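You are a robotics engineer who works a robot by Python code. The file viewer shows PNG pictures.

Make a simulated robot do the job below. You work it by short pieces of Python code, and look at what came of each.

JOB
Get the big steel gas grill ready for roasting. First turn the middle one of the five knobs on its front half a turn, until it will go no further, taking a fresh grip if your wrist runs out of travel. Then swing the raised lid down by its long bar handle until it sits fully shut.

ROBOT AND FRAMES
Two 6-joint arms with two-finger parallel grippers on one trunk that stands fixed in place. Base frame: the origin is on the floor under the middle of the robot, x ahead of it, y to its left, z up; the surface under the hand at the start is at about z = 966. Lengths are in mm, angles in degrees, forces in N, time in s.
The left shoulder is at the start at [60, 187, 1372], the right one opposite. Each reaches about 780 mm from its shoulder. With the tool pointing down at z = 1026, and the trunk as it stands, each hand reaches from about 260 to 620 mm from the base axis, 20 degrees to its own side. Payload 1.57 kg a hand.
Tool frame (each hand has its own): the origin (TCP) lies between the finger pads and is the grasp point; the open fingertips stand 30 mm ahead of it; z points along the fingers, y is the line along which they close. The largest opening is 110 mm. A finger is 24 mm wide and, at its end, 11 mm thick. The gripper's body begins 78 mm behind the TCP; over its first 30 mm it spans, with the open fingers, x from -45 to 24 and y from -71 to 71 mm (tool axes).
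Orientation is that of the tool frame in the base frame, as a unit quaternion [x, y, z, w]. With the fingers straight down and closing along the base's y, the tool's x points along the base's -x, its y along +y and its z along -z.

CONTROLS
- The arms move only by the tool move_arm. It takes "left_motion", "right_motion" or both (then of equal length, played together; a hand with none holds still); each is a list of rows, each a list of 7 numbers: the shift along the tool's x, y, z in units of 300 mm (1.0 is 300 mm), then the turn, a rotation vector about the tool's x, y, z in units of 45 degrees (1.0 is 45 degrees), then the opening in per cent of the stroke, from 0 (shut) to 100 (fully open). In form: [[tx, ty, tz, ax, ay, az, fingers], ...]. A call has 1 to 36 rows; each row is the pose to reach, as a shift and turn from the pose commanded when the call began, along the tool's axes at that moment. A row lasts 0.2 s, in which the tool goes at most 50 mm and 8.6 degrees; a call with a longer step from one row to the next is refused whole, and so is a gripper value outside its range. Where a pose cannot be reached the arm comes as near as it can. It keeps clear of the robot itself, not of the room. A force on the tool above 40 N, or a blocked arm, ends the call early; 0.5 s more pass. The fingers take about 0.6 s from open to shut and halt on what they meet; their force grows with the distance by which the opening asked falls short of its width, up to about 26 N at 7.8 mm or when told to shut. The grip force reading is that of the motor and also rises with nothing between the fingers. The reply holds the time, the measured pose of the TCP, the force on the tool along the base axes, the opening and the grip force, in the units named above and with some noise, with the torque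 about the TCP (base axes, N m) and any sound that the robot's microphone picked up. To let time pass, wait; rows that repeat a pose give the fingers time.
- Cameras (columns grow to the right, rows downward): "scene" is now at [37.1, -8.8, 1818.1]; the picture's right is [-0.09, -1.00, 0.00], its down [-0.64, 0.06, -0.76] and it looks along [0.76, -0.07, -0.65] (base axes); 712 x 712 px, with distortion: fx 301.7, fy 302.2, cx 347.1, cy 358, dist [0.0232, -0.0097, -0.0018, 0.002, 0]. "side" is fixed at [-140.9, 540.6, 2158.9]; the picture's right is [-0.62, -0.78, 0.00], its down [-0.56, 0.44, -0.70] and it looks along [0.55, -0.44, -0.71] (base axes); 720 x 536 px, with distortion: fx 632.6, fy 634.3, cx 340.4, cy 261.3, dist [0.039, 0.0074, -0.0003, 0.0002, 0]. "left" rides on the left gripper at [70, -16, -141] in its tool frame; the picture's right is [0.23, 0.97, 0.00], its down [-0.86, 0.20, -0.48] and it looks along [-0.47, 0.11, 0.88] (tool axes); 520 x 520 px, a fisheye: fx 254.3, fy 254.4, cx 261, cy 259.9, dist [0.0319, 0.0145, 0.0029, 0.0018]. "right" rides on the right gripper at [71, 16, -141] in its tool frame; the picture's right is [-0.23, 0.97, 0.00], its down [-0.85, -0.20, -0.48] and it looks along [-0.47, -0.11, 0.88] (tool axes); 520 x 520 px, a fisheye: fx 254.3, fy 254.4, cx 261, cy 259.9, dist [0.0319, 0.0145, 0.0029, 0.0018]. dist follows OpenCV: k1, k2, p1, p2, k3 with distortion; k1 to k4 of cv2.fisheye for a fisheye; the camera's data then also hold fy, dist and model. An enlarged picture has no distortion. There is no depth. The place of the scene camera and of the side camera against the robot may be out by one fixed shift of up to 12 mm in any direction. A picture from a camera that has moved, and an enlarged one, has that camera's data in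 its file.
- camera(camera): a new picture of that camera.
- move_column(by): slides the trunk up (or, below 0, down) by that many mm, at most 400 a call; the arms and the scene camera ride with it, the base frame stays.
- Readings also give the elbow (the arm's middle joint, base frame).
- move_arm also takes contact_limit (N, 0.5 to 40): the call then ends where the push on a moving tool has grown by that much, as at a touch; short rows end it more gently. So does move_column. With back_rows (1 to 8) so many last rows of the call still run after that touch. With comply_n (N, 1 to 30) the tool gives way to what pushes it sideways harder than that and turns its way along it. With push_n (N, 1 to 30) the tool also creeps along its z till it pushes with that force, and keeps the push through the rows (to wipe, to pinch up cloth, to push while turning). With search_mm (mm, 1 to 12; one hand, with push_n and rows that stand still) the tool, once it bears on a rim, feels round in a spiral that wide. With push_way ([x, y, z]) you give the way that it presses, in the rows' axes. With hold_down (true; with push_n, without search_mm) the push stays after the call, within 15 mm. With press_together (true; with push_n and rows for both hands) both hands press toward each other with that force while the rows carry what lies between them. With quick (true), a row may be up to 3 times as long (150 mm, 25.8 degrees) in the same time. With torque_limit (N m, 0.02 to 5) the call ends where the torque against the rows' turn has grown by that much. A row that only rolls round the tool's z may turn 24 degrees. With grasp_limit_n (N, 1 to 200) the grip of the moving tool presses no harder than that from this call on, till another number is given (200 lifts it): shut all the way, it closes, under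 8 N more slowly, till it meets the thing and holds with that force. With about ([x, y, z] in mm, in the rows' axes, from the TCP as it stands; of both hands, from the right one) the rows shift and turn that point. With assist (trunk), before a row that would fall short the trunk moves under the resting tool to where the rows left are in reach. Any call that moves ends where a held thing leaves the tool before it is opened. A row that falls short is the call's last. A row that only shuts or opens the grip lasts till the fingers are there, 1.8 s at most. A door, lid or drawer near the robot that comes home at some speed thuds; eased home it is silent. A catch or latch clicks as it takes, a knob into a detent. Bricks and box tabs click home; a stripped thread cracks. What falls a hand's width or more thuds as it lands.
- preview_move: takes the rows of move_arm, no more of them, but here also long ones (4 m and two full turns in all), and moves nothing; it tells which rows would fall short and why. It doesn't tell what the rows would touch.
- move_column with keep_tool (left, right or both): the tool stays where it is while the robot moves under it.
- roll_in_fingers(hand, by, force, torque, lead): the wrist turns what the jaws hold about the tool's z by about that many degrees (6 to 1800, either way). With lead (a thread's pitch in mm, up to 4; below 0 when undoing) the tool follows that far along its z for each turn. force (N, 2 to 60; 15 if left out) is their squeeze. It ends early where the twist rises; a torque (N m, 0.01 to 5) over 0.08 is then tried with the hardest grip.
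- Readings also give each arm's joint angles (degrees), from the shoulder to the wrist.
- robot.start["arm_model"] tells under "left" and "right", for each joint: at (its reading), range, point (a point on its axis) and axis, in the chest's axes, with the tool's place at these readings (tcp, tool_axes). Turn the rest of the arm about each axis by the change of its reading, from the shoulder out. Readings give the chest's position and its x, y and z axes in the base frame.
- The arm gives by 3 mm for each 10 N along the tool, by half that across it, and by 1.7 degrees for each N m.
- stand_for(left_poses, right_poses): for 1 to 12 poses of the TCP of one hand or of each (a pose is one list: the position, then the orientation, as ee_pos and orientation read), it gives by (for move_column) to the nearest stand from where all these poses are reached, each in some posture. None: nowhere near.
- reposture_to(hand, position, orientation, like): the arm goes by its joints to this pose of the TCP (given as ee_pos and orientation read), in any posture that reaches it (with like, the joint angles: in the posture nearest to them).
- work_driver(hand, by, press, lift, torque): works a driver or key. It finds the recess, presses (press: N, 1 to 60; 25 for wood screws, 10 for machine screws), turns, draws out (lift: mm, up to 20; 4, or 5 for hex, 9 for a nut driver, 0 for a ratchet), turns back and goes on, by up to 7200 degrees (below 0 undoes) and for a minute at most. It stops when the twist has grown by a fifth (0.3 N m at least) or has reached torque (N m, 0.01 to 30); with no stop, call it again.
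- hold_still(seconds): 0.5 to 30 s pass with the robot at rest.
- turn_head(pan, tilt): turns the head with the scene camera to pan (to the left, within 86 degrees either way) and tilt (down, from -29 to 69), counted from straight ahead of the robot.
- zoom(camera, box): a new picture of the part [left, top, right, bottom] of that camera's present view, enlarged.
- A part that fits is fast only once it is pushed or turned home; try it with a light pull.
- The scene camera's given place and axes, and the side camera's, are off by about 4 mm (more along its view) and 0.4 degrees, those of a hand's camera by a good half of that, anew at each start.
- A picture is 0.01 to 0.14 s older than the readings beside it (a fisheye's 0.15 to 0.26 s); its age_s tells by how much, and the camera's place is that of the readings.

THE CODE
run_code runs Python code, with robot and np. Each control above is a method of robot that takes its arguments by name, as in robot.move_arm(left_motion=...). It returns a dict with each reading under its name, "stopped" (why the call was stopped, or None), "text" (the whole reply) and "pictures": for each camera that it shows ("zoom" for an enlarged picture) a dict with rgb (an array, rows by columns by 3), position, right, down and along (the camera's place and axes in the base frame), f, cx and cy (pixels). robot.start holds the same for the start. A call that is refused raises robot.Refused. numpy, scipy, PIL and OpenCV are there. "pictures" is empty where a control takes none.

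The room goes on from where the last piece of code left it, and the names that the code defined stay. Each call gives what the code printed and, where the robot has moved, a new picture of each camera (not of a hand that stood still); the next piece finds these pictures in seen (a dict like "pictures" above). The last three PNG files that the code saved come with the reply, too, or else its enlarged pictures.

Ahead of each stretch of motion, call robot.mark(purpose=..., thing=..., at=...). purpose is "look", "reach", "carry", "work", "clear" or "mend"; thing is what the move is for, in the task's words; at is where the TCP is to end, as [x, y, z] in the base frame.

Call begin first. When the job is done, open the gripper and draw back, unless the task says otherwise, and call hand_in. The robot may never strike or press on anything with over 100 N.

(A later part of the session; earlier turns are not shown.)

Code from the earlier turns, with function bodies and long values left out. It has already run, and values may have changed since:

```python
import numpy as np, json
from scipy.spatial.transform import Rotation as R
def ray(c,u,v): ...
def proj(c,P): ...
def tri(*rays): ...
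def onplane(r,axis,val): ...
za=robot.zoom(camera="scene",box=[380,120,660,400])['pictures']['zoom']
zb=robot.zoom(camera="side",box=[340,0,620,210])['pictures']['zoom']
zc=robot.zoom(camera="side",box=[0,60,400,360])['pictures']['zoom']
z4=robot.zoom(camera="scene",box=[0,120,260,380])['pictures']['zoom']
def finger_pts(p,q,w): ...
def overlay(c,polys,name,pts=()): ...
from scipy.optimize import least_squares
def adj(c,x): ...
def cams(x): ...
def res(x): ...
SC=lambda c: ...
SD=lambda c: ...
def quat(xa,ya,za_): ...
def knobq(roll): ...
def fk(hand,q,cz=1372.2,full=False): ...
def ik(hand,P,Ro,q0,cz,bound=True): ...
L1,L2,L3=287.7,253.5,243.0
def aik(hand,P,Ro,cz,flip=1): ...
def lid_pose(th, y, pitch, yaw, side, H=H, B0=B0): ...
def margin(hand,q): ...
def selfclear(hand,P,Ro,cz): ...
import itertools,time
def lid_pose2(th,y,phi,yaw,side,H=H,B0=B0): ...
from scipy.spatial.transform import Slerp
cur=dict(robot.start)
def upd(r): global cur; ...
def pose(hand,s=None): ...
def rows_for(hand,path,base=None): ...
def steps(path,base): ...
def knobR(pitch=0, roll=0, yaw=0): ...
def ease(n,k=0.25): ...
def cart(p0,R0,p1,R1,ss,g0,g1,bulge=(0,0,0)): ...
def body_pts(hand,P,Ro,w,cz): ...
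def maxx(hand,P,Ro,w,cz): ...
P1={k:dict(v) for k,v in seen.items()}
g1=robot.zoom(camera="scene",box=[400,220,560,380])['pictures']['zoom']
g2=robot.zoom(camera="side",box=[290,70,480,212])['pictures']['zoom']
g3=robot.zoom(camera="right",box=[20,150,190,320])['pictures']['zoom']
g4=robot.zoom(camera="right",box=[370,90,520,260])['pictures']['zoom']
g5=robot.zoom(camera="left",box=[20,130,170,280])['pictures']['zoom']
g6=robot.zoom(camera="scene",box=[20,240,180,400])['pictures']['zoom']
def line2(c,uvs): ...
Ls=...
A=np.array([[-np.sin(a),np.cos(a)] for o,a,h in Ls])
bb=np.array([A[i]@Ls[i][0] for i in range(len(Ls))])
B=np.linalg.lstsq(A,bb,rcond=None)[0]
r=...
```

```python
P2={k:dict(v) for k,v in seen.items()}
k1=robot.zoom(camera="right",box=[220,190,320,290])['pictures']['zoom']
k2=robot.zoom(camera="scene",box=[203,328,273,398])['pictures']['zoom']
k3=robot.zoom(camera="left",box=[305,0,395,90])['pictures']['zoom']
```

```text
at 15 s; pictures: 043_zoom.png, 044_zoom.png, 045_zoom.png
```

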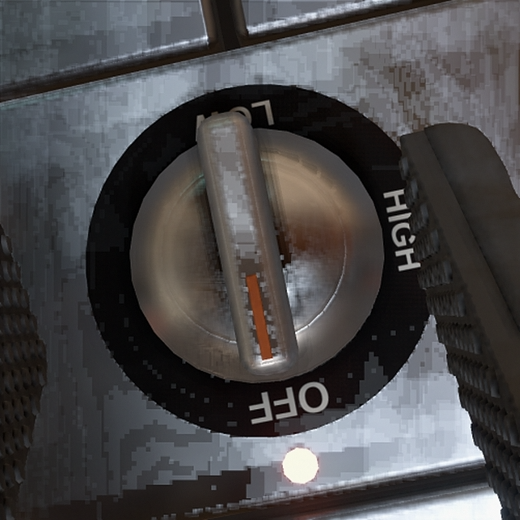

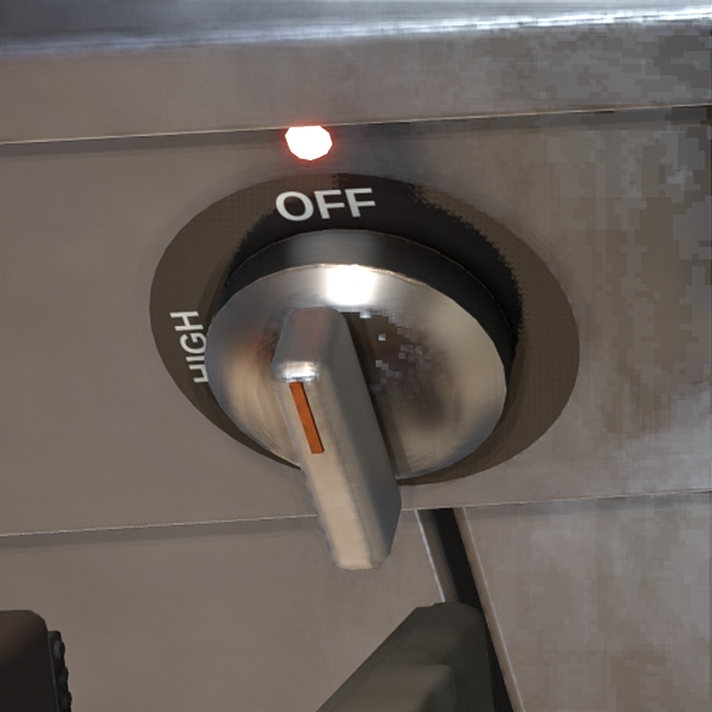

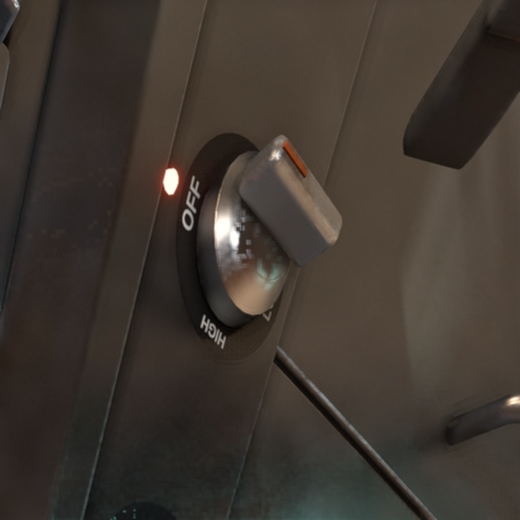

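```python
ot=tri(ray(k1,267,358),ray(SC(k2),296,383),ray(k3,285,143)); ob=tri(ray(k1,251,277),ray(SC(k2),318,453),ray(k3,306,176))
print('orange top',ot,'bottom',ob)
print('hand only',tri(ray(k1,267,358),ray(k3,285,143)),tri(ray(k1,251,277),ray(k3,306,176)))
print('lamp',tri(ray(k1,300,465),ray(SC(k2),308,141),ray(k3,171,181)))
print('OFF',tri(ray(k1,289,402),ray(SC(k2),325,205),ray(k3,191,204)))
xf=ot[0][0]
print('blade ends',onplane(ray(k1,270,378),0,xf+2),onplane(ray(k1,223,112),0,xf+2))
print('blade sides',onplane(ray(k1,219,250),0,xf+2),onplane(ray(k1,276,240),0,xf+2))
for X in(495,500,505):
    ring=np.array([onplane(ray(k1,*p),0,X) for p in[(87,265),(262,437),(250,84),(130,148),(140,385),(380,140),(395,380)]])[:,1:]
    s=least_squares(lambda c:np.linalg.norm(ring-c[:2],axis=1)-c[2],[163,660,40]);print('dial',X,s.x.round(1),s.fun.round(1))
for X in(485,490):
    ring=np.array([onplane(ray(k1,*p),0,X) for p in[(131,258),(383,255),(258,383),(265,128),(168,166),(346,166),(168,345),(346,345)]])[:,1:]
    s=least_squares(lambda c:np.linalg.norm(ring-c[:2],axis=1)-c[2],[163,660,40]);print('skirt',X,s.x.round(1),s.fun.round(1))
for p in[(240,190),(300,266),(340,235),(275,136),(255,160)]:
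    print(p,onplane(ray(k3,*p),1,ot[0][1]+6))
print('blade root',tri(ray(SC(k2),315,308),ray(k3,247,172)))
polys=finger_pts(cur['right_ee_pos'],cur['right_orientation'],54.9)
overlay(k1,polys,'o1.png');overlay(k3,polys,'o3.png');overlay(SC(k2),polys,'o2.png')
```

```text
orange top (array([456.9, 164.7, 692.1]), [2.2, 0.7, 2.1]) bottom (array([457. , 164.9, 675.9]), [2.7, 1.0, 2.4])
hand only (array([456.8, 165.1, 692.4]), [2.1, 2.1]) (array([457.1, 165.3, 676.4]), [2.5, 2.5])
lamp (array([496.4, 164.7, 715.1]), [2.5, 0.7, 2.4])
OFF (array([496.1, 164.9, 701.2]), [2.4, 0.9, 2.1])
blade ends [458.9 163.5 697.9] [458.9 164.7 646. ]
blade sides [458.9 158.7 671.9] [458.9 169.8 672.3]
dial 495 [163.7 672.   38.5] [ 0.  -0.   0.9  0.2 -0.6 -1.2  0.8]
dial 500 [163.3 671.5  39.1] [ 0.1 -0.   0.9  0.1 -0.6 -1.2  0.8]
dial 505 [163.1 671.   39.8] [ 0.  -0.1  0.9  0.2 -0.6 -1.3  0.9]
skirt 485 [163.8 671.5  26.8] [-0.1 -0.1  0.2  0.3  0.1 -0.2 -0.2  0.1]
skirt 490 [163.5 670.9  27.3] [-0.1 -0.1  0.2  0.2  0.1 -0.3 -0.2  0.1]
(240, 190) [474.9 170.7 692.1]
(300, 266) [475.  170.7 645.1]
(340, 235) [456.1 170.7 645.8]
(275, 136) [454.6 170.7 698.7]
(255, 160) [464.4 170.7 697.2]
blade root (array([475.1, 164.3, 692.1]), [1.0, 1.0])
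at 15 s; pictures: o1.png, o3.png, o2.png
```

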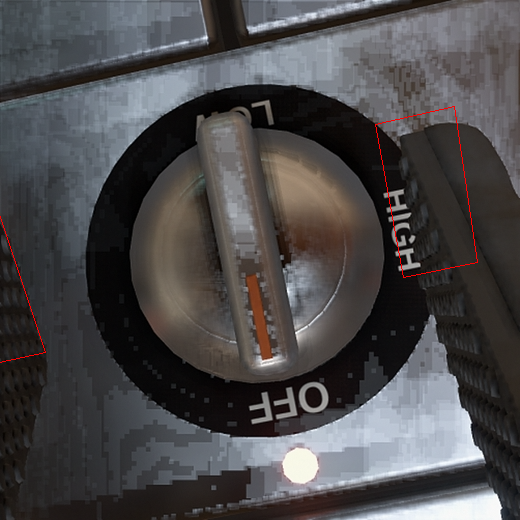

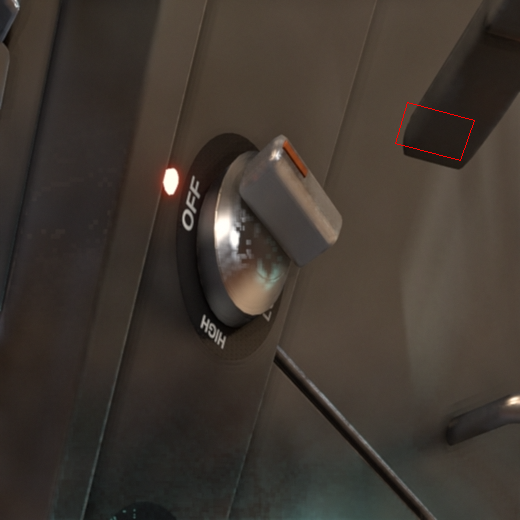

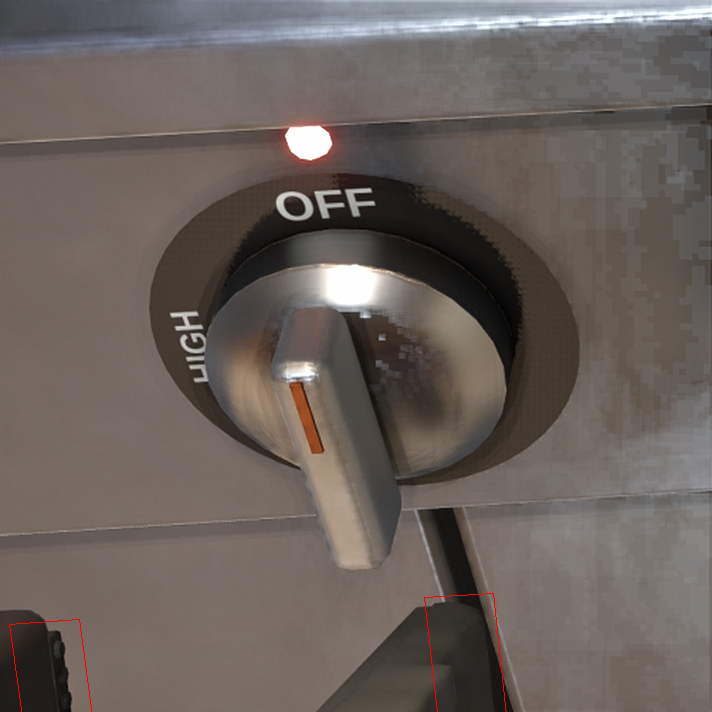

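```python
pr,Rr=pose('right')
K=np.array([443.,163.5,671.])
ss=ease(9,0.3); sl=Slerp([0,1],R.from_matrix([Rr,knobR(0)]))
path=[]
for s in ss:
    u=min(1,s/0.85); u=np.sin(u*np.pi/2)
    P=np.array([pr[0]+(K[0]-pr[0])*s,pr[1]+(K[1]-pr[1])*u,pr[2]+(K[2]-pr[2])*u])
    path.append((P,sl(u).as_matrix(),50-18*s))
print(steps(path,(pr,Rr)))
pv=robot.preview_move(right_motion=rows_for('right',path)); print(pv['text'])
if pv['text'].startswith('every row'):
    robot.mark(purpose="reach",thing="middle knob",at=K.tolist())
    r=upd(robot.move_arm(right_motion=rows_for('right',path))); print(r['text'])
    k1=robot.zoom(camera="right",box=[190,160,350,320])['pictures']['zoom']
    k3=robot.zoom(camera="left",box=[305,0,415,110])['pictures']['zoom']
    k2=robot.zoom(camera="scene",box=[193,328,283,418])['pictures']['zoom']
```

```text
(np.float64(11.698987433166117), np.float64(7.350287760615009))
every row is in reach
time_s: 17.5
left_ee_pos: [353.0, 496.5, 823.7]
left_orientation: [-0.542, 0.642, -0.454, 0.297]
left_contact_force: [0.2, -0.4, -0.4]
left_torque: [0.0, 0.0, -0.01]
left_gripper_width: 72.2
left_gripper_force: 0.0
left_joint angles: [77.7, 21.4, 0.0, 60.4, 66.3, 97.2, 12.6]
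left_elbow: [88.2, 318.2, 857.6]
right_ee_pos: [442.5, 165.6, 668.5]
right_orientation: [0.0, 0.709, -0.001, 0.705]
right_contact_force: [0.2, -0.1, 1.0]
right_torque: [0.0, -0.03, -0.02]
right_gripper_width: 35.9
right_gripper_force: 0.0
right_joint angles: [-68.3, 31.6, 0.0, 104.4, -105.8, 74.9, 138.1]
right_elbow: [125.2, -22.9, 828.6]
right joints allow a turn about the tool's z of: [30.0, -310.0]
trunk travel left (down, up): [-130.0, 860.0]
chest position: [-0.1, 1.4, 602.1]
chest axes: [[1.0, 0.0, -0.0001], [0.0, 1.0, -0.0019], [0.0001, 0.0019, 1.0]]
head pan, tilt: [-5.3, 40.1]
at 18 s; pictures: scene, right, side, 048_zoom.png, 049_zoom.png, 050_zoom.png
```

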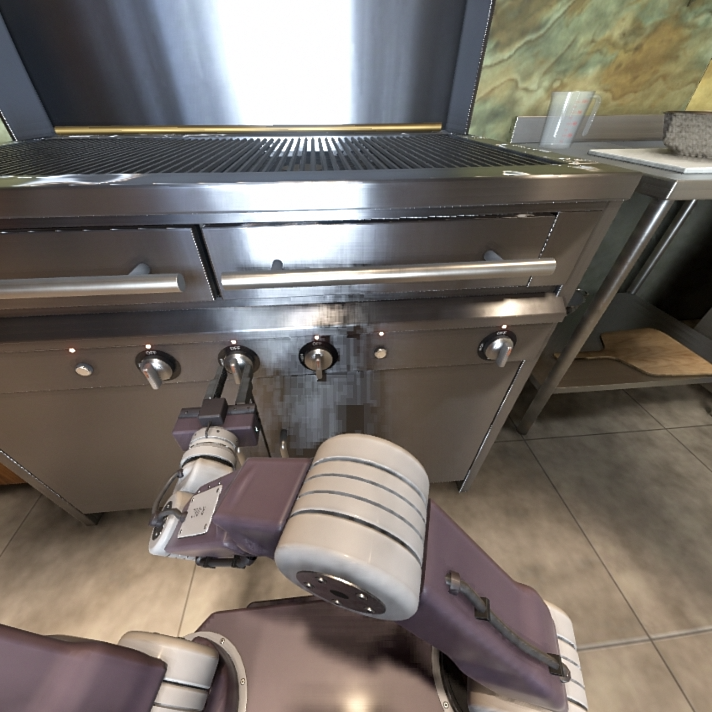

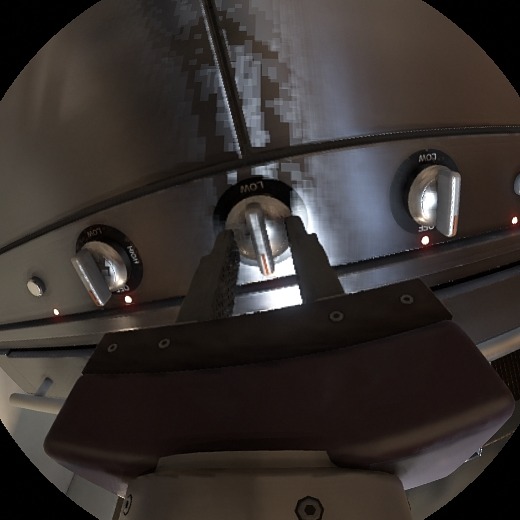

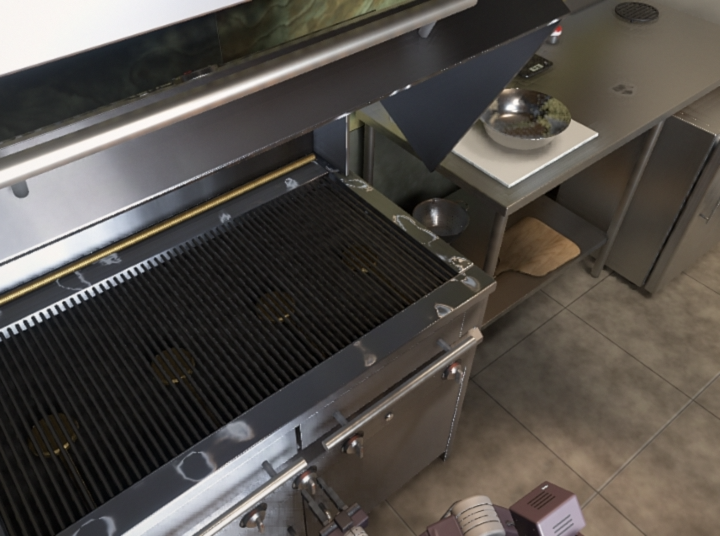

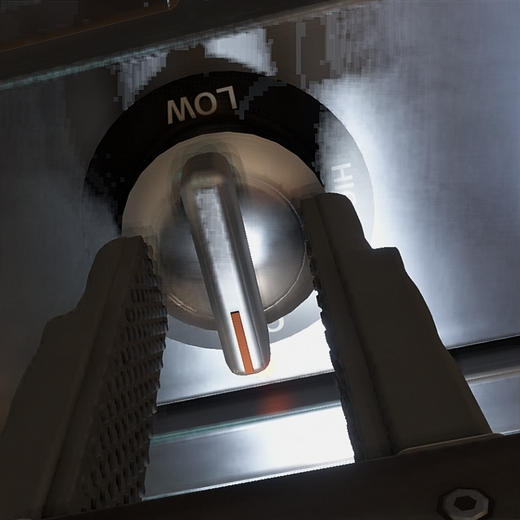

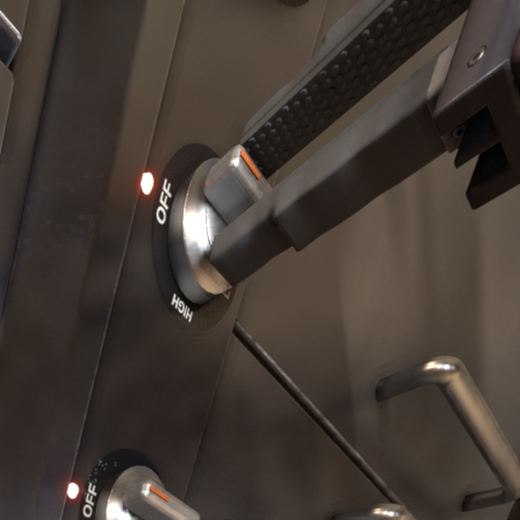

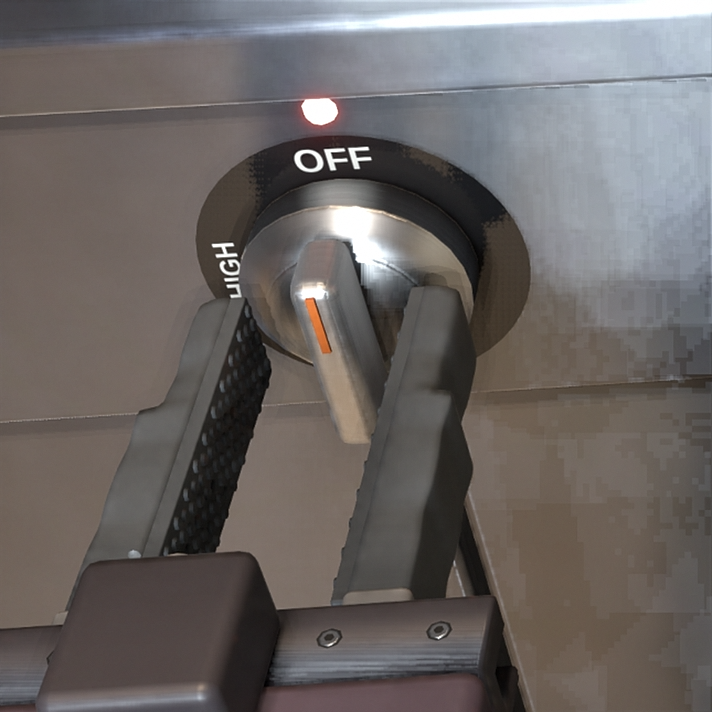

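```python
print('orange',tri(ray(k1,249,372),ray(k3,243,151),ray(SC(k2),310,299)),tri(ray(k1,235,312),ray(k3,260,178),ray(SC(k2),327,352)))
print(onplane(ray(k1,249,372),0,457),onplane(ray(k1,235,312),0,457))
for X in(483,486,489):
    ring=np.array([onplane(ray(k1,*p),0,X) for p in[(122,232),(146,169),(225,132),(300,160),(324,190),(200,348)]])[:,1:]
    s=least_squares(lambda c:np.linalg.norm(ring-c[:2],axis=1)-c[2],[163,660,40]);print('skirt',X,s.x.round(1),s.fun.round(1))
print('tips',onplane(ray(k1,142,237),0,472.5),onplane(ray(k1,301,200),0,472.5))
print('tips scene',onplane(ray(SC(k2),250,298),0,472.5),onplane(ray(SC(k2),411,288),0,472.5))
print('tip left cam',onplane(ray(k3,210,255),1,194),onplane(ray(k3,232,286),1,194))
h=robot.hold_still(seconds=0.5) if False else None
polys=finger_pts(cur['right_ee_pos'],cur['right_orientation'],35.9)
overlay(k1,polys,'o1.png',[[457,163.5,671],[475,163.5,671]])
```

```text
orange (array([455.9, 164.8, 691.4]), [1.7, 2.2, 1.0]) (array([456.2, 165. , 675.2]), [1.8, 2.2, 1.0])
[457.  163.9 693.9] [457.  164.2 677.5]
skirt 483 [164.1 673.   29.2] [-1.3  0.4  1.3 -0.1 -0.9  0.7]
skirt 486 [163.8 674.2  29.7] [-1.4  0.4  1.3 -0.1 -0.9  0.7]
skirt 489 [163.5 675.4  30.1] [-1.4  0.4  1.3 -0.1 -0.9  0.7]
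tips [472.5 145.4 660.5] [472.5 184.2 660.1]
tips scene [472.5 183.7 679.4] [472.5 147.  679.5]
tip left cam [470.7 194.  679.9] [472.4 194.  656.5]
at 18 s; pictures: o1.png
```

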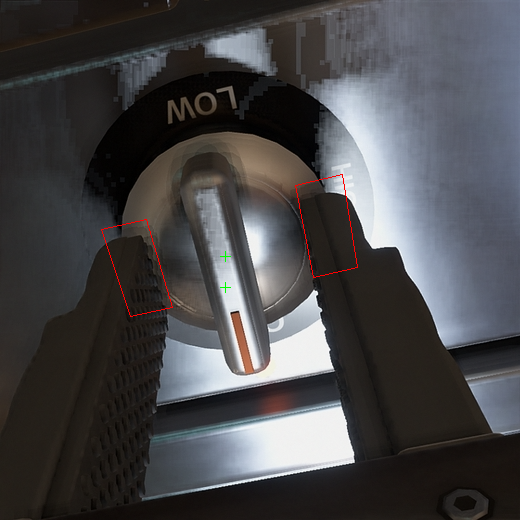

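```python
pr,Rr=pose('right')
Kt=pr+np.array([0.8,-0.9,2.6])
robot.mark(purpose="reach",thing="middle knob",at=Kt.round(1).tolist())
path=[(pr+(Kt-pr)*0.6,knobR(0),22),(Kt,knobR(0),10),(Kt,knobR(0),0),(Kt,knobR(0),0)]
r=upd(robot.move_arm(right_motion=rows_for('right',path)))
print({k:r[k] for k in r if k.startswith('right_')},r['stopped'])
if 6<r['right_gripper_width']<16 and np.linalg.norm(r['right_contact_force'])<10:
    inc=[4,8,11]+[12]*11+[9,7,5]+[3]*6
    ang=np.cumsum(inc)
    robot.mark(purpose="work",thing="middle knob",at=Kt.round(1).tolist())
    r=upd(robot.move_arm(right_motion=[[0,0,0,0,0,-float(a)/45,0] for a in ang],torque_limit=0.4)); print(r['text'])
    k1=robot.zoom(camera="right",box=[190,160,350,320])['pictures']['zoom']
    k3=robot.zoom(camera="left",box=[305,0,415,110])['pictures']['zoom']
```

```text
{'right_ee_pos': [443.7, 163.2, 670.4], 'right_orientation': [-0.002, 0.706, 0.002, 0.708], 'right_contact_force': [-1.1, -1.4, -0.2], 'right_mean force': [-0.26, 1.08, -0.07], 'right_torque': [-0.02, 0.03, -0.06], 'right_gripper_width': 10.7, 'right_gripper_force': 26.0, 'right_joint angles': [-68.1, 31.3, 0.0, 104.8, -106.4, 75.0, 138.4], 'right_elbow': [127.2, -23.5, 829.1]} None
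time_s: 23.8
left_ee_pos: [354.0, 496.2, 823.7]
left_orientation: [-0.542, 0.642, -0.454, 0.297]
left_contact_force: [0.5, 0.1, -0.9]
left_torque: [-0.07, 0.0, 0.0]
left_gripper_width: 72.2
left_gripper_force: 0.0
left_joint angles: [77.7, 21.4, 0.0, 60.5, 66.3, 97.1, 12.5]
left_elbow: [88.3, 317.2, 856.4]
right_ee_pos: [443.2, 163.6, 668.0]
right_orientation: [0.712, 0.001, 0.703, 0.0]
right_contact_force: [1.7, 0.1, -0.2]
right_torque: [0.32, 0.12, 0.05]
right_gripper_width: 10.7
right_gripper_force: 26.0
right_joint angles: [-68.2, 31.2, 0.0, 104.6, -105.5, 74.4, -42.2]
right_elbow: [125.0, -24.5, 827.5]
right joints allow a turn about the tool's z of: [210.0, -130.0]
trunk travel left (down, up): [-130.0, 860.0]
chest position: [0.3, 1.5, 602.3]
chest axes: [[1.0, 0.0, -0.0008], [0.0, 1.0, -0.0021], [0.0008, 0.0021, 1.0]]
head pan, tilt: [-5.3, 40.1]
stopped in row 21 (right hand): the torque grew by the amount asked; the commanded pose is now the measured one
at 24 s; pictures: scene, right, side, 054_zoom.png, 055_zoom.png
```

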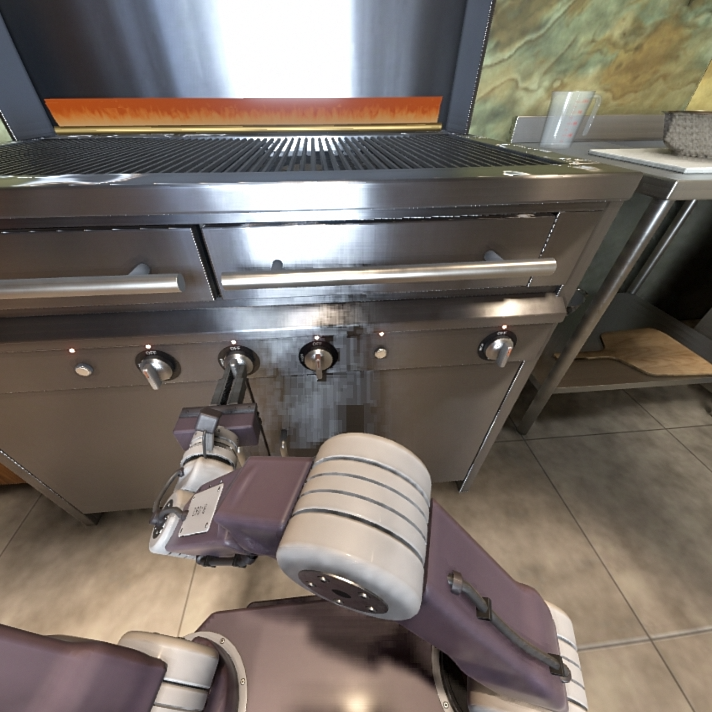

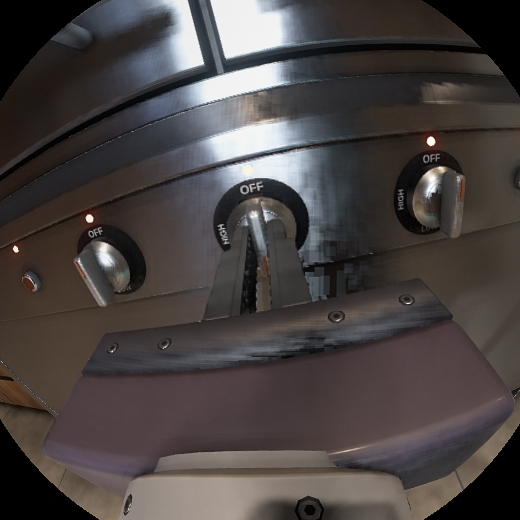

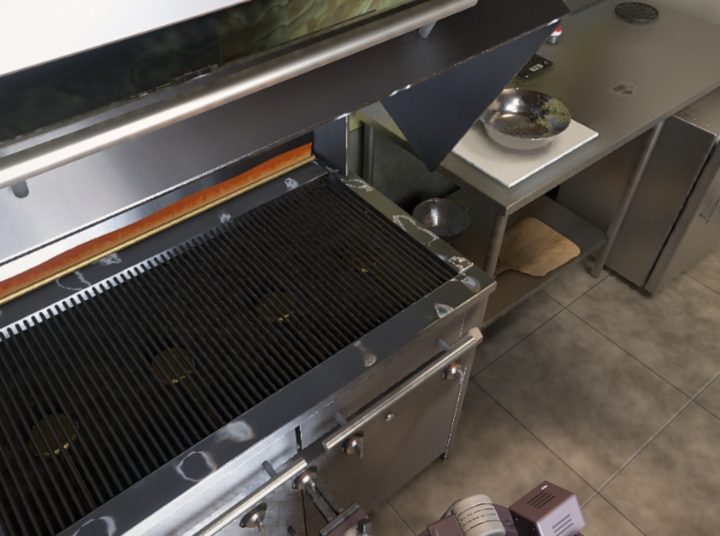

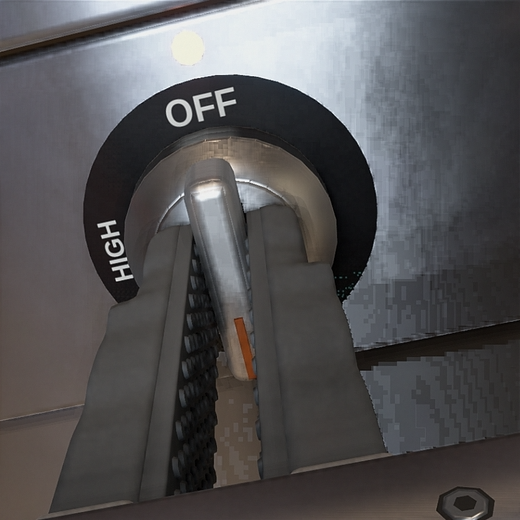

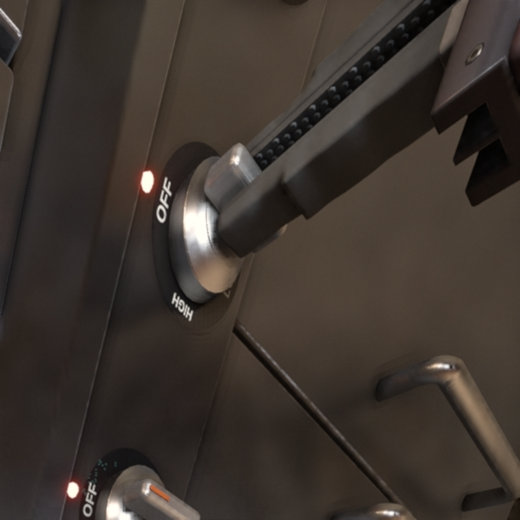

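```python
cz=cur['chest position'][2]
pr,Rr=pose('right')
qa=aik('right',pr+[-50,-8,4],Rr,cz); print(qa.round(0))
qb=np.array([45,0,0,112,0,68,-35.])
def jpath(n):
    out=[]
    for s in ease(n,0.2):
        q=qa+(qb-qa)*s
        u=min(1,s/0.6); u=u*u*(3-2*u)*0.5+0.5*np.sin(u*np.pi/2)
        q[1]=qa[1]+(qb[1]-qa[1])*u - 8*np.sin(np.pi*s)**2
        w=np.sin(min(1,s/0.9)*np.pi/2)
        q[4]=qa[4]+(qb[4]-qa[4])*(0.5*s+0.5*w)
        q[3]+=4*np.sin(np.pi*s)
        P,Ro=fk('right',q,cz); out.append((P,R.from_matrix(Ro).as_matrix(),35))
    return out
pathR=[(pr,Rr,25),(pr,Rr,35),(pr+[-10,0,0],Rr,35),(pr+[-28,-2,1],Rr,35),(pr+[-45,-6,3],Rr,35)]+jpath(26)
for P,Ro,g in pathR: print(P.round(0),Ro[:,2].round(2),*maxx('right',P,Ro,g*1.1,cz))
print(steps(pathR,(pr,Rr)), max(np.degrees(R.from_matrix(Rr.T@Ro).magnitude()) for P,Ro,g in pathR))
print(robot.preview_move(right_motion=rows_for('right',pathR))['text'])
```

```text
[ -75.   28.    0.  111. -101.   80.  -41.]
[443. 164. 668.] [ 1.    0.   -0.01] [ -68.   32.    0.  104. -106.   74.  -42.] 473 680
[443. 164. 668.] [ 1.    0.   -0.01] [ -68.   32.    0.  104. -106.   74.  -42.] 473 680
[433. 164. 668.] [ 1.    0.   -0.01] [ -69.   31.    0.  105. -105.   75.  -42.] 463 680
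[415. 162. 669.] [ 1.    0.   -0.01] [ -72.   30.    0.  107. -103.   77.  -42.] 445 681
[398. 158. 671.] [ 1.    0.   -0.01] [ -74.   28.    0.  110. -101.   79.  -41.] 428 683
[398. 148. 671.] [ 1.   -0.03 -0.02] [ -74.   27.    0.  111. -100.   80.  -41.] 429 682
[408. 128. 668.] [ 1.   -0.08 -0.05] [-72.  27.   0. 111. -98.  79. -41.] 441 679
[421.  97. 665.] [ 0.98 -0.18 -0.09] [-69.  26.   0. 111. -94.  79. -41.] 457 675
[433.  56. 661.] [ 0.95 -0.29 -0.15] [-65.  24.   0. 112. -89.  79. -40.] 472 672
[442.   4. 659.] [ 0.88 -0.42 -0.22] [-60.  20.   0. 112. -84.  78. -40.] 484 669
[443. -49. 659.] [ 0.79 -0.53 -0.3 ] [-54.  17.   0. 113. -77.  78. -40.] 486 667
[436. -97. 659.] [ 0.69 -0.61 -0.39] [-49.  13.   0. 113. -71.  77. -40.] 479 665
[ 424. -139.  658.] [ 0.58 -0.66 -0.47] [-43.   9.   0. 114. -65.  77. -39.] 466 663
[ 408. -174.  657.] [ 0.48 -0.68 -0.56] [-38.   5.   0. 114. -59.  76. -39.] 449 642
[ 390. -203.  656.] [ 0.39 -0.67 -0.63] [-32.   1.   0. 115. -53.  75. -39.] 435 704
[ 372. -225.  653.] [ 0.3  -0.64 -0.7 ] [-26.  -2.   0. 115. -47.  75. -38.] 429 711
[ 355. -243.  649.] [ 0.23 -0.6  -0.76] [-21.  -5.   0. 115. -42.  74. -38.] 421 716
[ 340. -257.  643.] [ 0.17 -0.55 -0.82] [-15.  -7.   0. 115. -37.  74. -38.] 413 717
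[ 327. -268.  636.] [ 0.11 -0.5  -0.86] [ -9.  -7.   0. 115. -32.  73. -38.] 406 714
[ 317. -278.  627.] [ 0.05 -0.44 -0.9 ] [ -4.  -7.   0. 115. -27.  73. -37.] 399 708
[ 308. -287.  617.] [ 0.   -0.37 -0.93] [  2.  -7.   0. 115. -23.  72. -37.] 392 699
[ 301. -296.  608.] [-0.04 -0.31 -0.95] [  8.  -6.   0. 115. -19.  72. -37.] 386 739
[ 294. -305.  600.] [-0.07 -0.24 -0.97] [ 13.  -4.   0. 115. -15.  71. -37.] 379 731
[ 289. -316.  593.] [-0.08 -0.18 -0.98] [ 19.  -3.   0. 114. -12.  71. -36.] 369 724
[ 283. -329.  587.] [-0.08 -0.12 -0.99] [ 25.  -2.   0. 114.  -9.  70. -36.] 356 718
[ 277. -343.  584.] [-0.07 -0.08 -0.99] [ 30.  -1.   0. 113.  -6.  69. -36.] 342 826
[ 270. -357.  582.] [-0.05 -0.04 -1.  ] [ 35.  -1.   0. 113.  -4.  69. -35.] 332 824
[ 265. -368.  581.] [-0.03 -0.02 -1.  ] [ 39.  -0.   0. 113.  -2.  69. -35.] 321 824
[ 260. -377.  582.] [-0.02 -0.01 -1.  ] [ 42.  -0.   0. 112.  -1.  68. -35.] 316 710
[ 257. -382.  582.] [-0. -0. -1.] [ 44.  -0.   0. 112.  -0.  68. -35.] 314 712
[ 256. -384.  582.] [ 0. -0. -1.] [ 45.  -0.   0. 112.   0.  68. -35.] 313 661
(np.float64(52.864828004009105), np.float64(11.346988891997213)) 178.46408710763518
right hand would fall short: row 28 (row 28: joint 2 at its end (1 is at the shoulder); short by 11.0 mm and 305.0 degrees; another posture of the arm reaches the last pose; with assist the robot looks for a place from which the rows are in reach)
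at 24 s; pictures: scene, side
```

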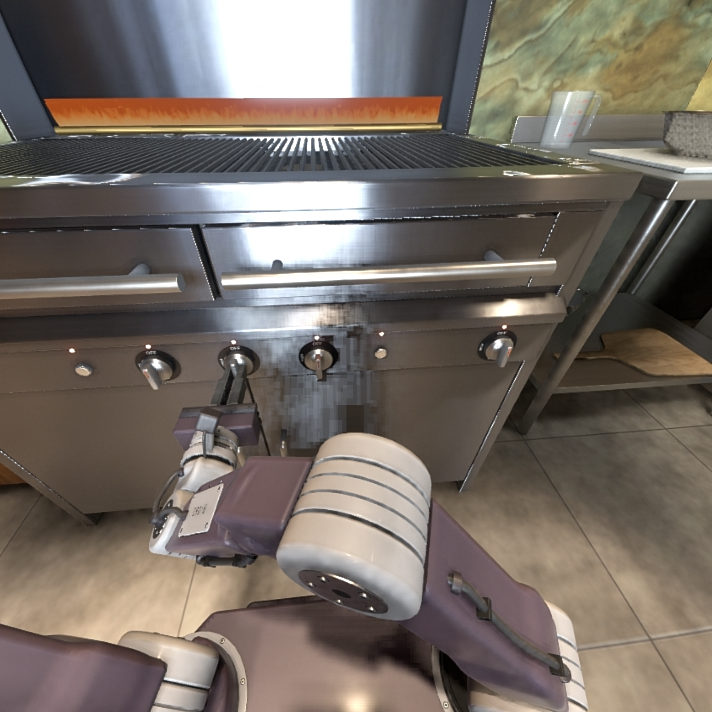

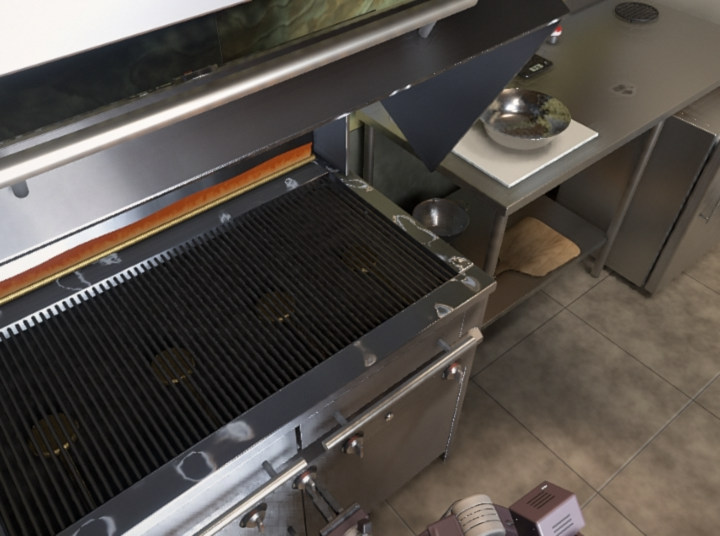

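```python
pb=pr+[-52,-6,3]
out=[]
for x,y,dz,yaw,pit in itertools.product((230,260,290),(-120,-200,-280),(10,50,90),(0,20,40,60,80),(30,45,60,75)):
    R1=knobR(pit,180,yaw); P1_=np.array([x,y,cz+dz])
    pth=cart(pb,Rr,P1_,R1,np.linspace(0.125,1,8),30,30); ok=True; mm=99;mx=0;scl=999; qp=aik('right',pb,Rr,cz)
    for P,Ro,g in pth:
        q=aik('right',P,Ro,cz)
        if q is None or np.abs(q-qp).max()>45: ok=False;break
        qp=q; mm=min(mm,margin('right',q),147-q[3],172-abs(q[6]),q[5]-20); scl=min(scl,selfclear('right',P,Ro,cz))
        if mm<5 or scl<5: ok=False;break
    if not ok: continue
    xs=[maxx('right',P,Ro,35,cz)[1] for P,Ro,g in pth]
    if max(xs)<425 and xs[-1]<335: out.append((round(np.degrees(R.from_matrix(Rr.T@R1).magnitude())),x,y,dz,yaw,pit,round(mm),round(scl),max(xs),xs[-1],q.round(0).tolist()))
for o in sorted(out)[:30]: print(o)
```

```text
at 24 s; pictures: none, as the robot has not moved
```

```python
print(selfclear('right',pb,Rr,cz),knobR(0,180).round(2),Rr.round(2))
out=[]
for x,y,dz,yaw,pit in itertools.product((230,260,290),(-120,-200,-280),(10,50,90),(0,20,40,60,80,100),(30,45,60,75)):
    R1=knobR(pit,180,yaw); P1_=np.array([x,y,cz+dz])
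    pth=cart(pb,Rr,P1_,R1,np.linspace(0.125,1,8),30,30); ok=True; mm=99;mx=0;scl=999; qp=aik('right',pb,Rr,cz)
    for P,Ro,g in pth:
        q=aik('right',P,Ro,cz)
        if q is None or np.abs(q-qp).max()>45: ok=False;break
        qp=q; mm=min(mm,margin('right',q),147-q[3],172-abs(q[6]),q[5]-20); scl=min(scl,selfclear('right',P,Ro,cz))
        if mm<2 or scl<-30: ok=False;break
    if not ok: continue
    xs=[maxx('right',P,Ro,35,cz)[1] for P,Ro,g in pth]
    out.append((xs[-1],round(np.degrees(R.from_matrix(Rr.T@R1).magnitude())),x,y,dz,yaw,pit,round(mm),round(scl),max(xs),q.round(0).tolist()))
for o in sorted(out)[:40]: print(o)
```

```text
4.07208605413949 [[-0. -0.  1.]
 [ 0. -1.  0.]
 [ 1.  0.  0.]] [[ 0.01  0.    1.  ]
 [ 0.   -1.    0.  ]
 [ 1.    0.   -0.01]]
at 24 s; pictures: none, as the robot has not moved
```

```python
qa=aik('right',pb,Rr,cz)
def sm(u): u=np.clip(u,0,1); return u*u*(3-2*u)
def back_pose(s):
    q=qa.copy()
    q[0]=qa[0]+(45-qa[0])*(0.25*s+0.75*s**1.6)
    u=np.sin(min(1,s/0.75)*np.pi/2)
    q[1]=qa[1]+(-3-qa[1])*u; q[3]=qa[3]+(112-qa[3])*u-6*np.sin(np.pi*min(1,s/0.6))
    W=fk('right',q,cz,True)[2][5]+ (pb-L3*Rr[:,2]-fk('right',qa,cz,True)[2][5])*(1-s)
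    pit=90*np.sin(min(1,s/0.8)*np.pi/2)
    Ro=knobR(pit,180+95*sm(s*0.9+0.1)-95*sm(0.1)*(1-s))
    return W+L3*Ro[:,2],Ro
def resample(fn,n,k=0.2,m=400):
    S=np.linspace(0,1,m); PP=[fn(s) for s in S]
    d=[0]+[max(np.linalg.norm(a[0]-b[0])/45,np.degrees(R.from_matrix(a[1].T@b[1]).magnitude())/8) for a,b in zip(PP[1:],PP)]
    D=np.cumsum(d); return [fn(float(np.interp(e*D[-1],D,S))) for e in ease(n,k)]
pathR=[(pr,Rr,25),(pr,Rr,35),(pr+[-10,0,0],Rr,35),(pr+[-28,-2,1],Rr,35),(pr+[-46,-5,2],Rr,35)]+[(P,Ro,35) for P,Ro in resample(back_pose,24,0.15)]
for P,Ro,g in pathR: print(P.round(0),Ro[:,2].round(2),*maxx('right',P,Ro,g*1.1,cz))
print(steps(pathR,(pr,Rr)), max(np.degrees(R.from_matrix(Rr.T@Ro).magnitude()) for P,Ro,g in pathR))
print(robot.preview_move(right_motion=rows_for('right',pathR))['text'])
```

```text
[443. 164. 668.] [ 1.    0.   -0.01] [ -68.   32.    0.  104. -106.   74.  -42.] 473 680
[443. 164. 668.] [ 1.    0.   -0.01] [ -68.   32.    0.  104. -106.   74.  -42.] 473 680
[433. 164. 668.] [ 1.    0.   -0.01] [ -69.   31.    0.  105. -105.   75.  -42.] 463 680
[415. 162. 669.] [ 1.    0.   -0.01] [ -72.   30.    0.  107. -103.   77.  -42.] 445 681
[397. 159. 670.] [ 1.    0.   -0.01] [ -75.   29.    0.  110. -101.   79.  -41.] 427 682
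[393. 157. 672.] [ 1.   -0.   -0.03] [ -75.   27.    0.  110. -100.   79.  -41.] 423 683
[397. 155. 667.] [ 1.   -0.   -0.09] [-74.  26.   0. 109. -98.  76. -43.] 428 677
[403. 151. 659.] [ 0.98 -0.   -0.18] [-73.  24.   0. 109. -94.  70. -45.] 435 668
[410. 144. 650.] [ 0.95  0.   -0.3 ] [-70.  22.   0. 108. -88.  64. -48.] 443 656
[414. 134. 642.] [ 0.91  0.   -0.41] [-67.  19.   0. 107. -81.  58. -52.] 448 645
[416. 122. 634.] [ 0.86 -0.   -0.52] [-64.  17.   0. 106. -73.  54. -56.] 451 635
[415. 107. 627.] [ 0.79 -0.   -0.61] [-61.  14.   0. 105. -64.  50. -62.] 452 626
[413.  91. 622.] [ 0.72 -0.   -0.69] [-57.  12.   0. 105. -54.  48. -68.] 450 617
[408.  72. 616.] [ 0.64  0.   -0.77] [-53.  10.   0. 105. -44.  48. -74.] 446 609
[402.  51. 612.] [ 0.56  0.   -0.83] [-49.   8.   0. 105. -34.  48. -79.] 441 602
[394.  28. 608.] [ 0.48  0.   -0.88] [-45.   6.   0. 106. -26.  50. -84.] 433 595
[385.   3. 605.] [ 0.39  0.   -0.92] [-40.   4.   0. 107. -18.  53. -88.] 424 589
[375. -24. 601.] [ 0.31  0.   -0.95] [-34.   2.   0. 108. -12.  55. -91.] 420 698
[365. -53. 598.] [ 0.23 -0.   -0.97] [-28.   1.   0. 109.  -7.  59. -93.] 420 691
[354. -86. 594.] [ 0.16  0.   -0.99] [-22.  -1.   0. 111.  -4.  62. -95.] 418 683
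[ 344. -122.  593.] [ 0.09  0.   -1.  ] [-14.  -2.   0. 112.  -1.  65. -97.] 415 678
[ 335. -164.  596.] [ 0.04  0.   -1.  ] [ -5.  -3.   0. 112.  -0.  69. -99.] 410 677
[ 327. -207.  597.] [ 0.01  0.   -1.  ] [   4.   -3.    0.  112.    0.   71. -102.] 404 675
[ 318. -250.  597.] [ 0.  0. -1.] [  13.   -3.    0.  112.    0.   71. -106.] 394 675
[ 304. -291.  597.] [ 0.  0. -1.] [  23.   -3.    0.  112.    0.   71. -112.] 380 675
[ 285. -329.  597.] [ 0.  0. -1.] [  32.   -3.    0.  112.    0.   71. -119.] 362 675
[ 266. -355.  597.] [ 0. -0. -1.] [  39.   -3.    0.  112.    0.   71. -124.] 344 675
[ 253. -370.  597.] [ 0.  0. -1.] [  43.   -3.    0.  112.    0.   71. -128.] 331 675
[ 247. -376.  597.] [ 0.  0. -1.] [  45.   -3.    0.  112.    0.   71. -130.] 326 675
(np.float64(43.731230831402165), np.float64(7.773314974171489)) 122.62840350023525
every row is in reach
at 24 s; pictures: scene, side
```

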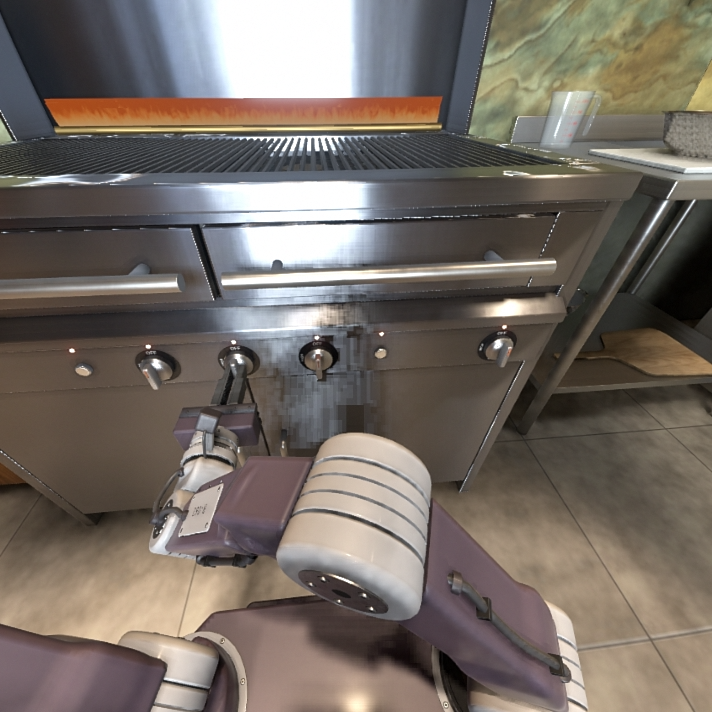

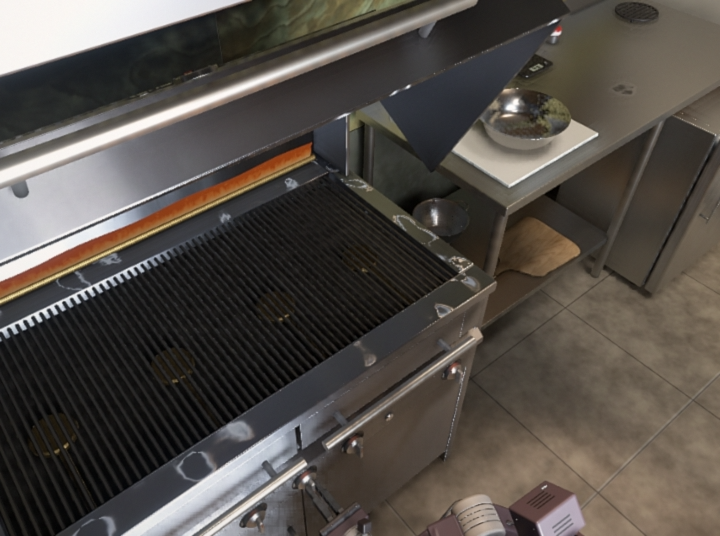

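```python
def back2(s):
    P,Ro=back_pose(s)
    b=np.interp(s,[0,0.06,0.14,0.22,0.35,0.5,0.7,0.9,1],[0,11,23,27,22,12,8,2,0])
    return P+[-b,0,0.3*b],Ro
pathR=[(pr,Rr,25),(pr,Rr,35),(pr+[-10,0,0],Rr,35),(pr+[-28,-2,1],Rr,35),(pr+[-46,-5,2],Rr,35)]+[(P,Ro,35) for P,Ro in resample(back2,25,0.15)]
xs=[maxx('right',P,Ro,g*1.1,cz)[1] for P,Ro,g in pathR]; print(xs); print([int(P[0]) for P,_,_ in pathR])
stp=steps(pathR,(pr,Rr)); print(stp)
pv=robot.preview_move(right_motion=rows_for('right',pathR))['text'];print(pv)
if pv.startswith('every row') and max(xs[5:])<=432 and stp[0]<50 and stp[1]<8.6:
    robot.mark(purpose="clear",thing="middle knob",at=pathR[-1][0].round(1).tolist())
    r=upd(robot.move_arm(right_motion=rows_for('right',pathR))); print(r['text'])
    k2=robot.zoom(camera="scene",box=[120,270,360,450])['pictures']['zoom']
    k3=robot.zoom(camera="left",box=[305,0,395,90])['pictures']['zoom']
```

```text
[473, 473, 463, 445, 427, 422, 423, 424, 426, 426, 426, 426, 425, 424, 420, 416, 410, 404, 408, 409, 407, 405, 401, 396, 388, 375, 359, 343, 331, 326]
[443, 443, 433, 415, 397, 391, 391, 392, 392, 391, 391, 389, 387, 385, 381, 376, 371, 365, 358, 349, 340, 332, 324, 318, 311, 299, 281, 264, 252, 247]
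(np.float64(41.85466654979793), np.float64(7.4396294609327205))
every row is in reach
time_s: 31.0
left_ee_pos: [353.3, 495.6, 824.5]
left_orientation: [-0.542, 0.642, -0.454, 0.297]
left_contact_force: [0.1, 1.1, 0.0]
left_torque: [-0.02, -0.01, 0.03]
left_gripper_width: 72.2
left_gripper_force: 0.1
left_joint angles: [77.7, 21.5, 0.0, 60.3, 66.3, 97.2, 12.6]
left_elbow: [86.9, 317.4, 856.5]
right_ee_pos: [247.0, -377.4, 599.8]
right_orientation: [-0.675, 0.738, -0.002, 0.0]
right_contact_force: [-0.2, -0.2, 0.5]
right_torque: [-0.04, 0.0, 0.0]
right_gripper_width: 38.9
right_gripper_force: 0.1
right_joint angles: [45.5, -3.4, 0.0, 111.8, -0.1, 71.4, -130.4]
right_elbow: [71.8, -198.2, 892.9]
right joints allow a turn about the tool's z of: [300.0, -40.0]
trunk travel left (down, up): [-130.0, 860.0]
chest position: [-0.0, 1.7, 602.3]
chest axes: [[1.0, 0.0, 0.0001], [0.0, 1.0, -0.0005], [-0.0001, 0.0005, 1.0]]
head pan, tilt: [-5.3, 40.1]
at 31 s; pictures: scene, right, side, 063_zoom.png, 064_zoom.png
```

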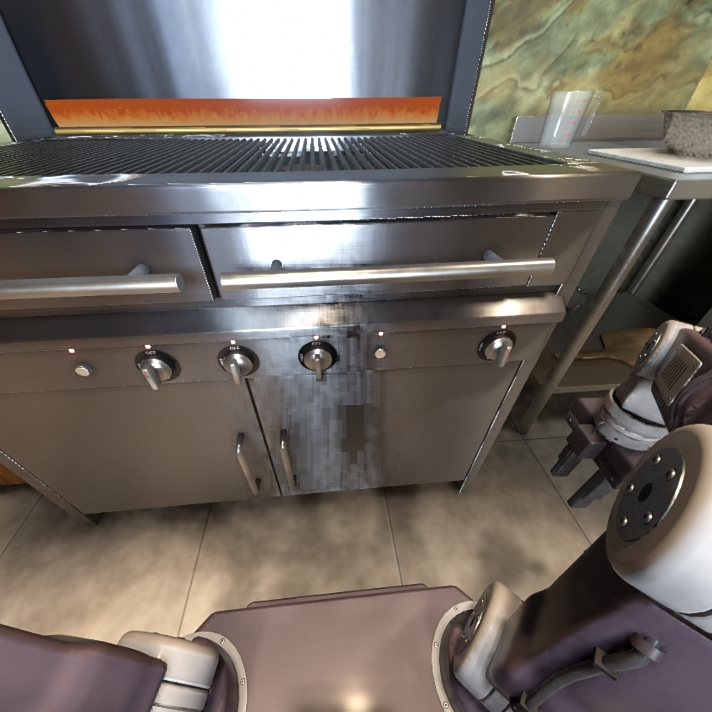

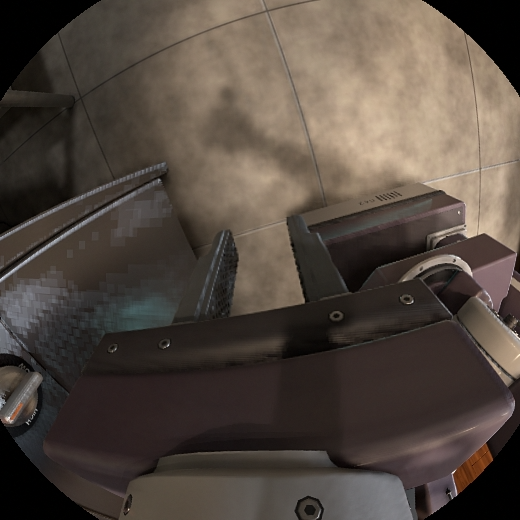

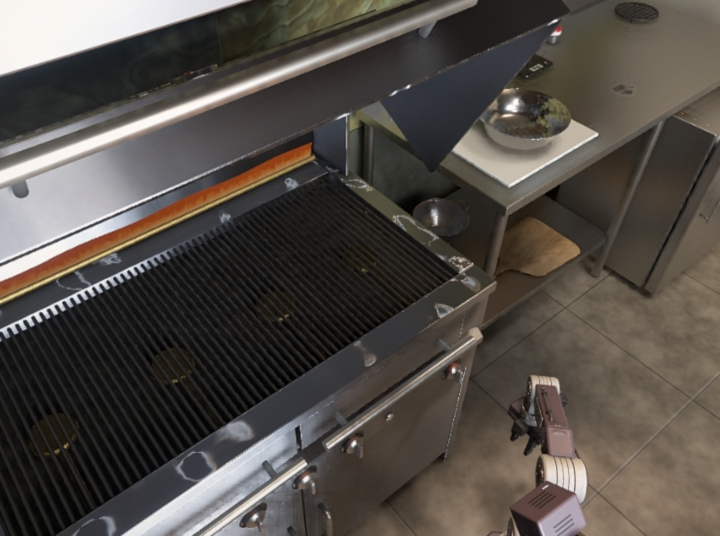

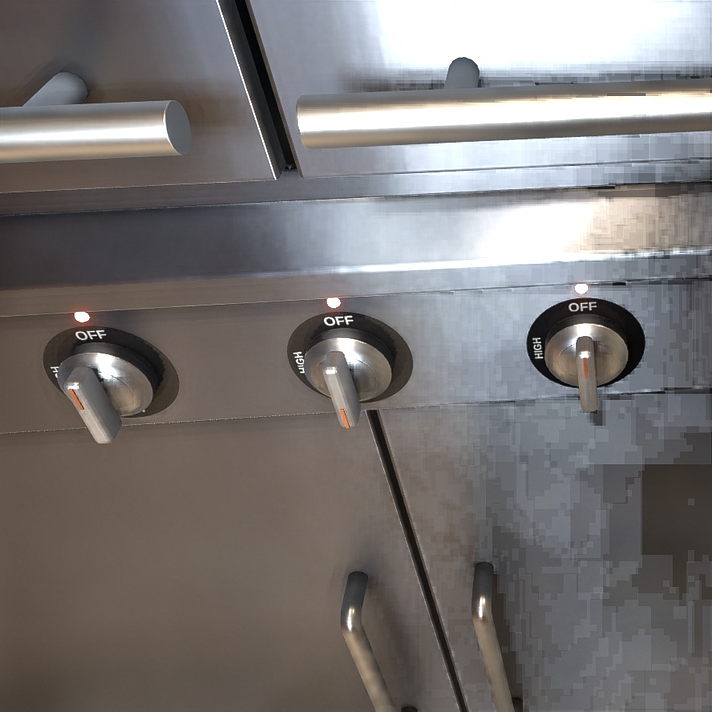

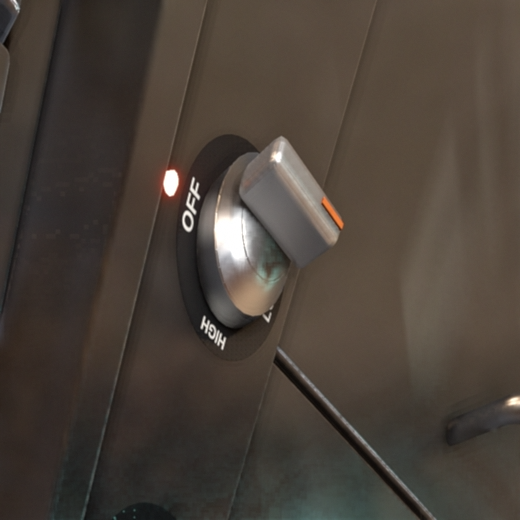

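```python
m1=robot.zoom(camera="scene",box=[420,40,660,280])['pictures']['zoom']
m2=robot.zoom(camera="side",box=[290,120,510,340])['pictures']['zoom']
m3=robot.zoom(camera="left",box=[0,140,160,300])['pictures']['zoom']
```

```text
at 31 s; pictures: 066_zoom.png, 067_zoom.png, 068_zoom.png
```

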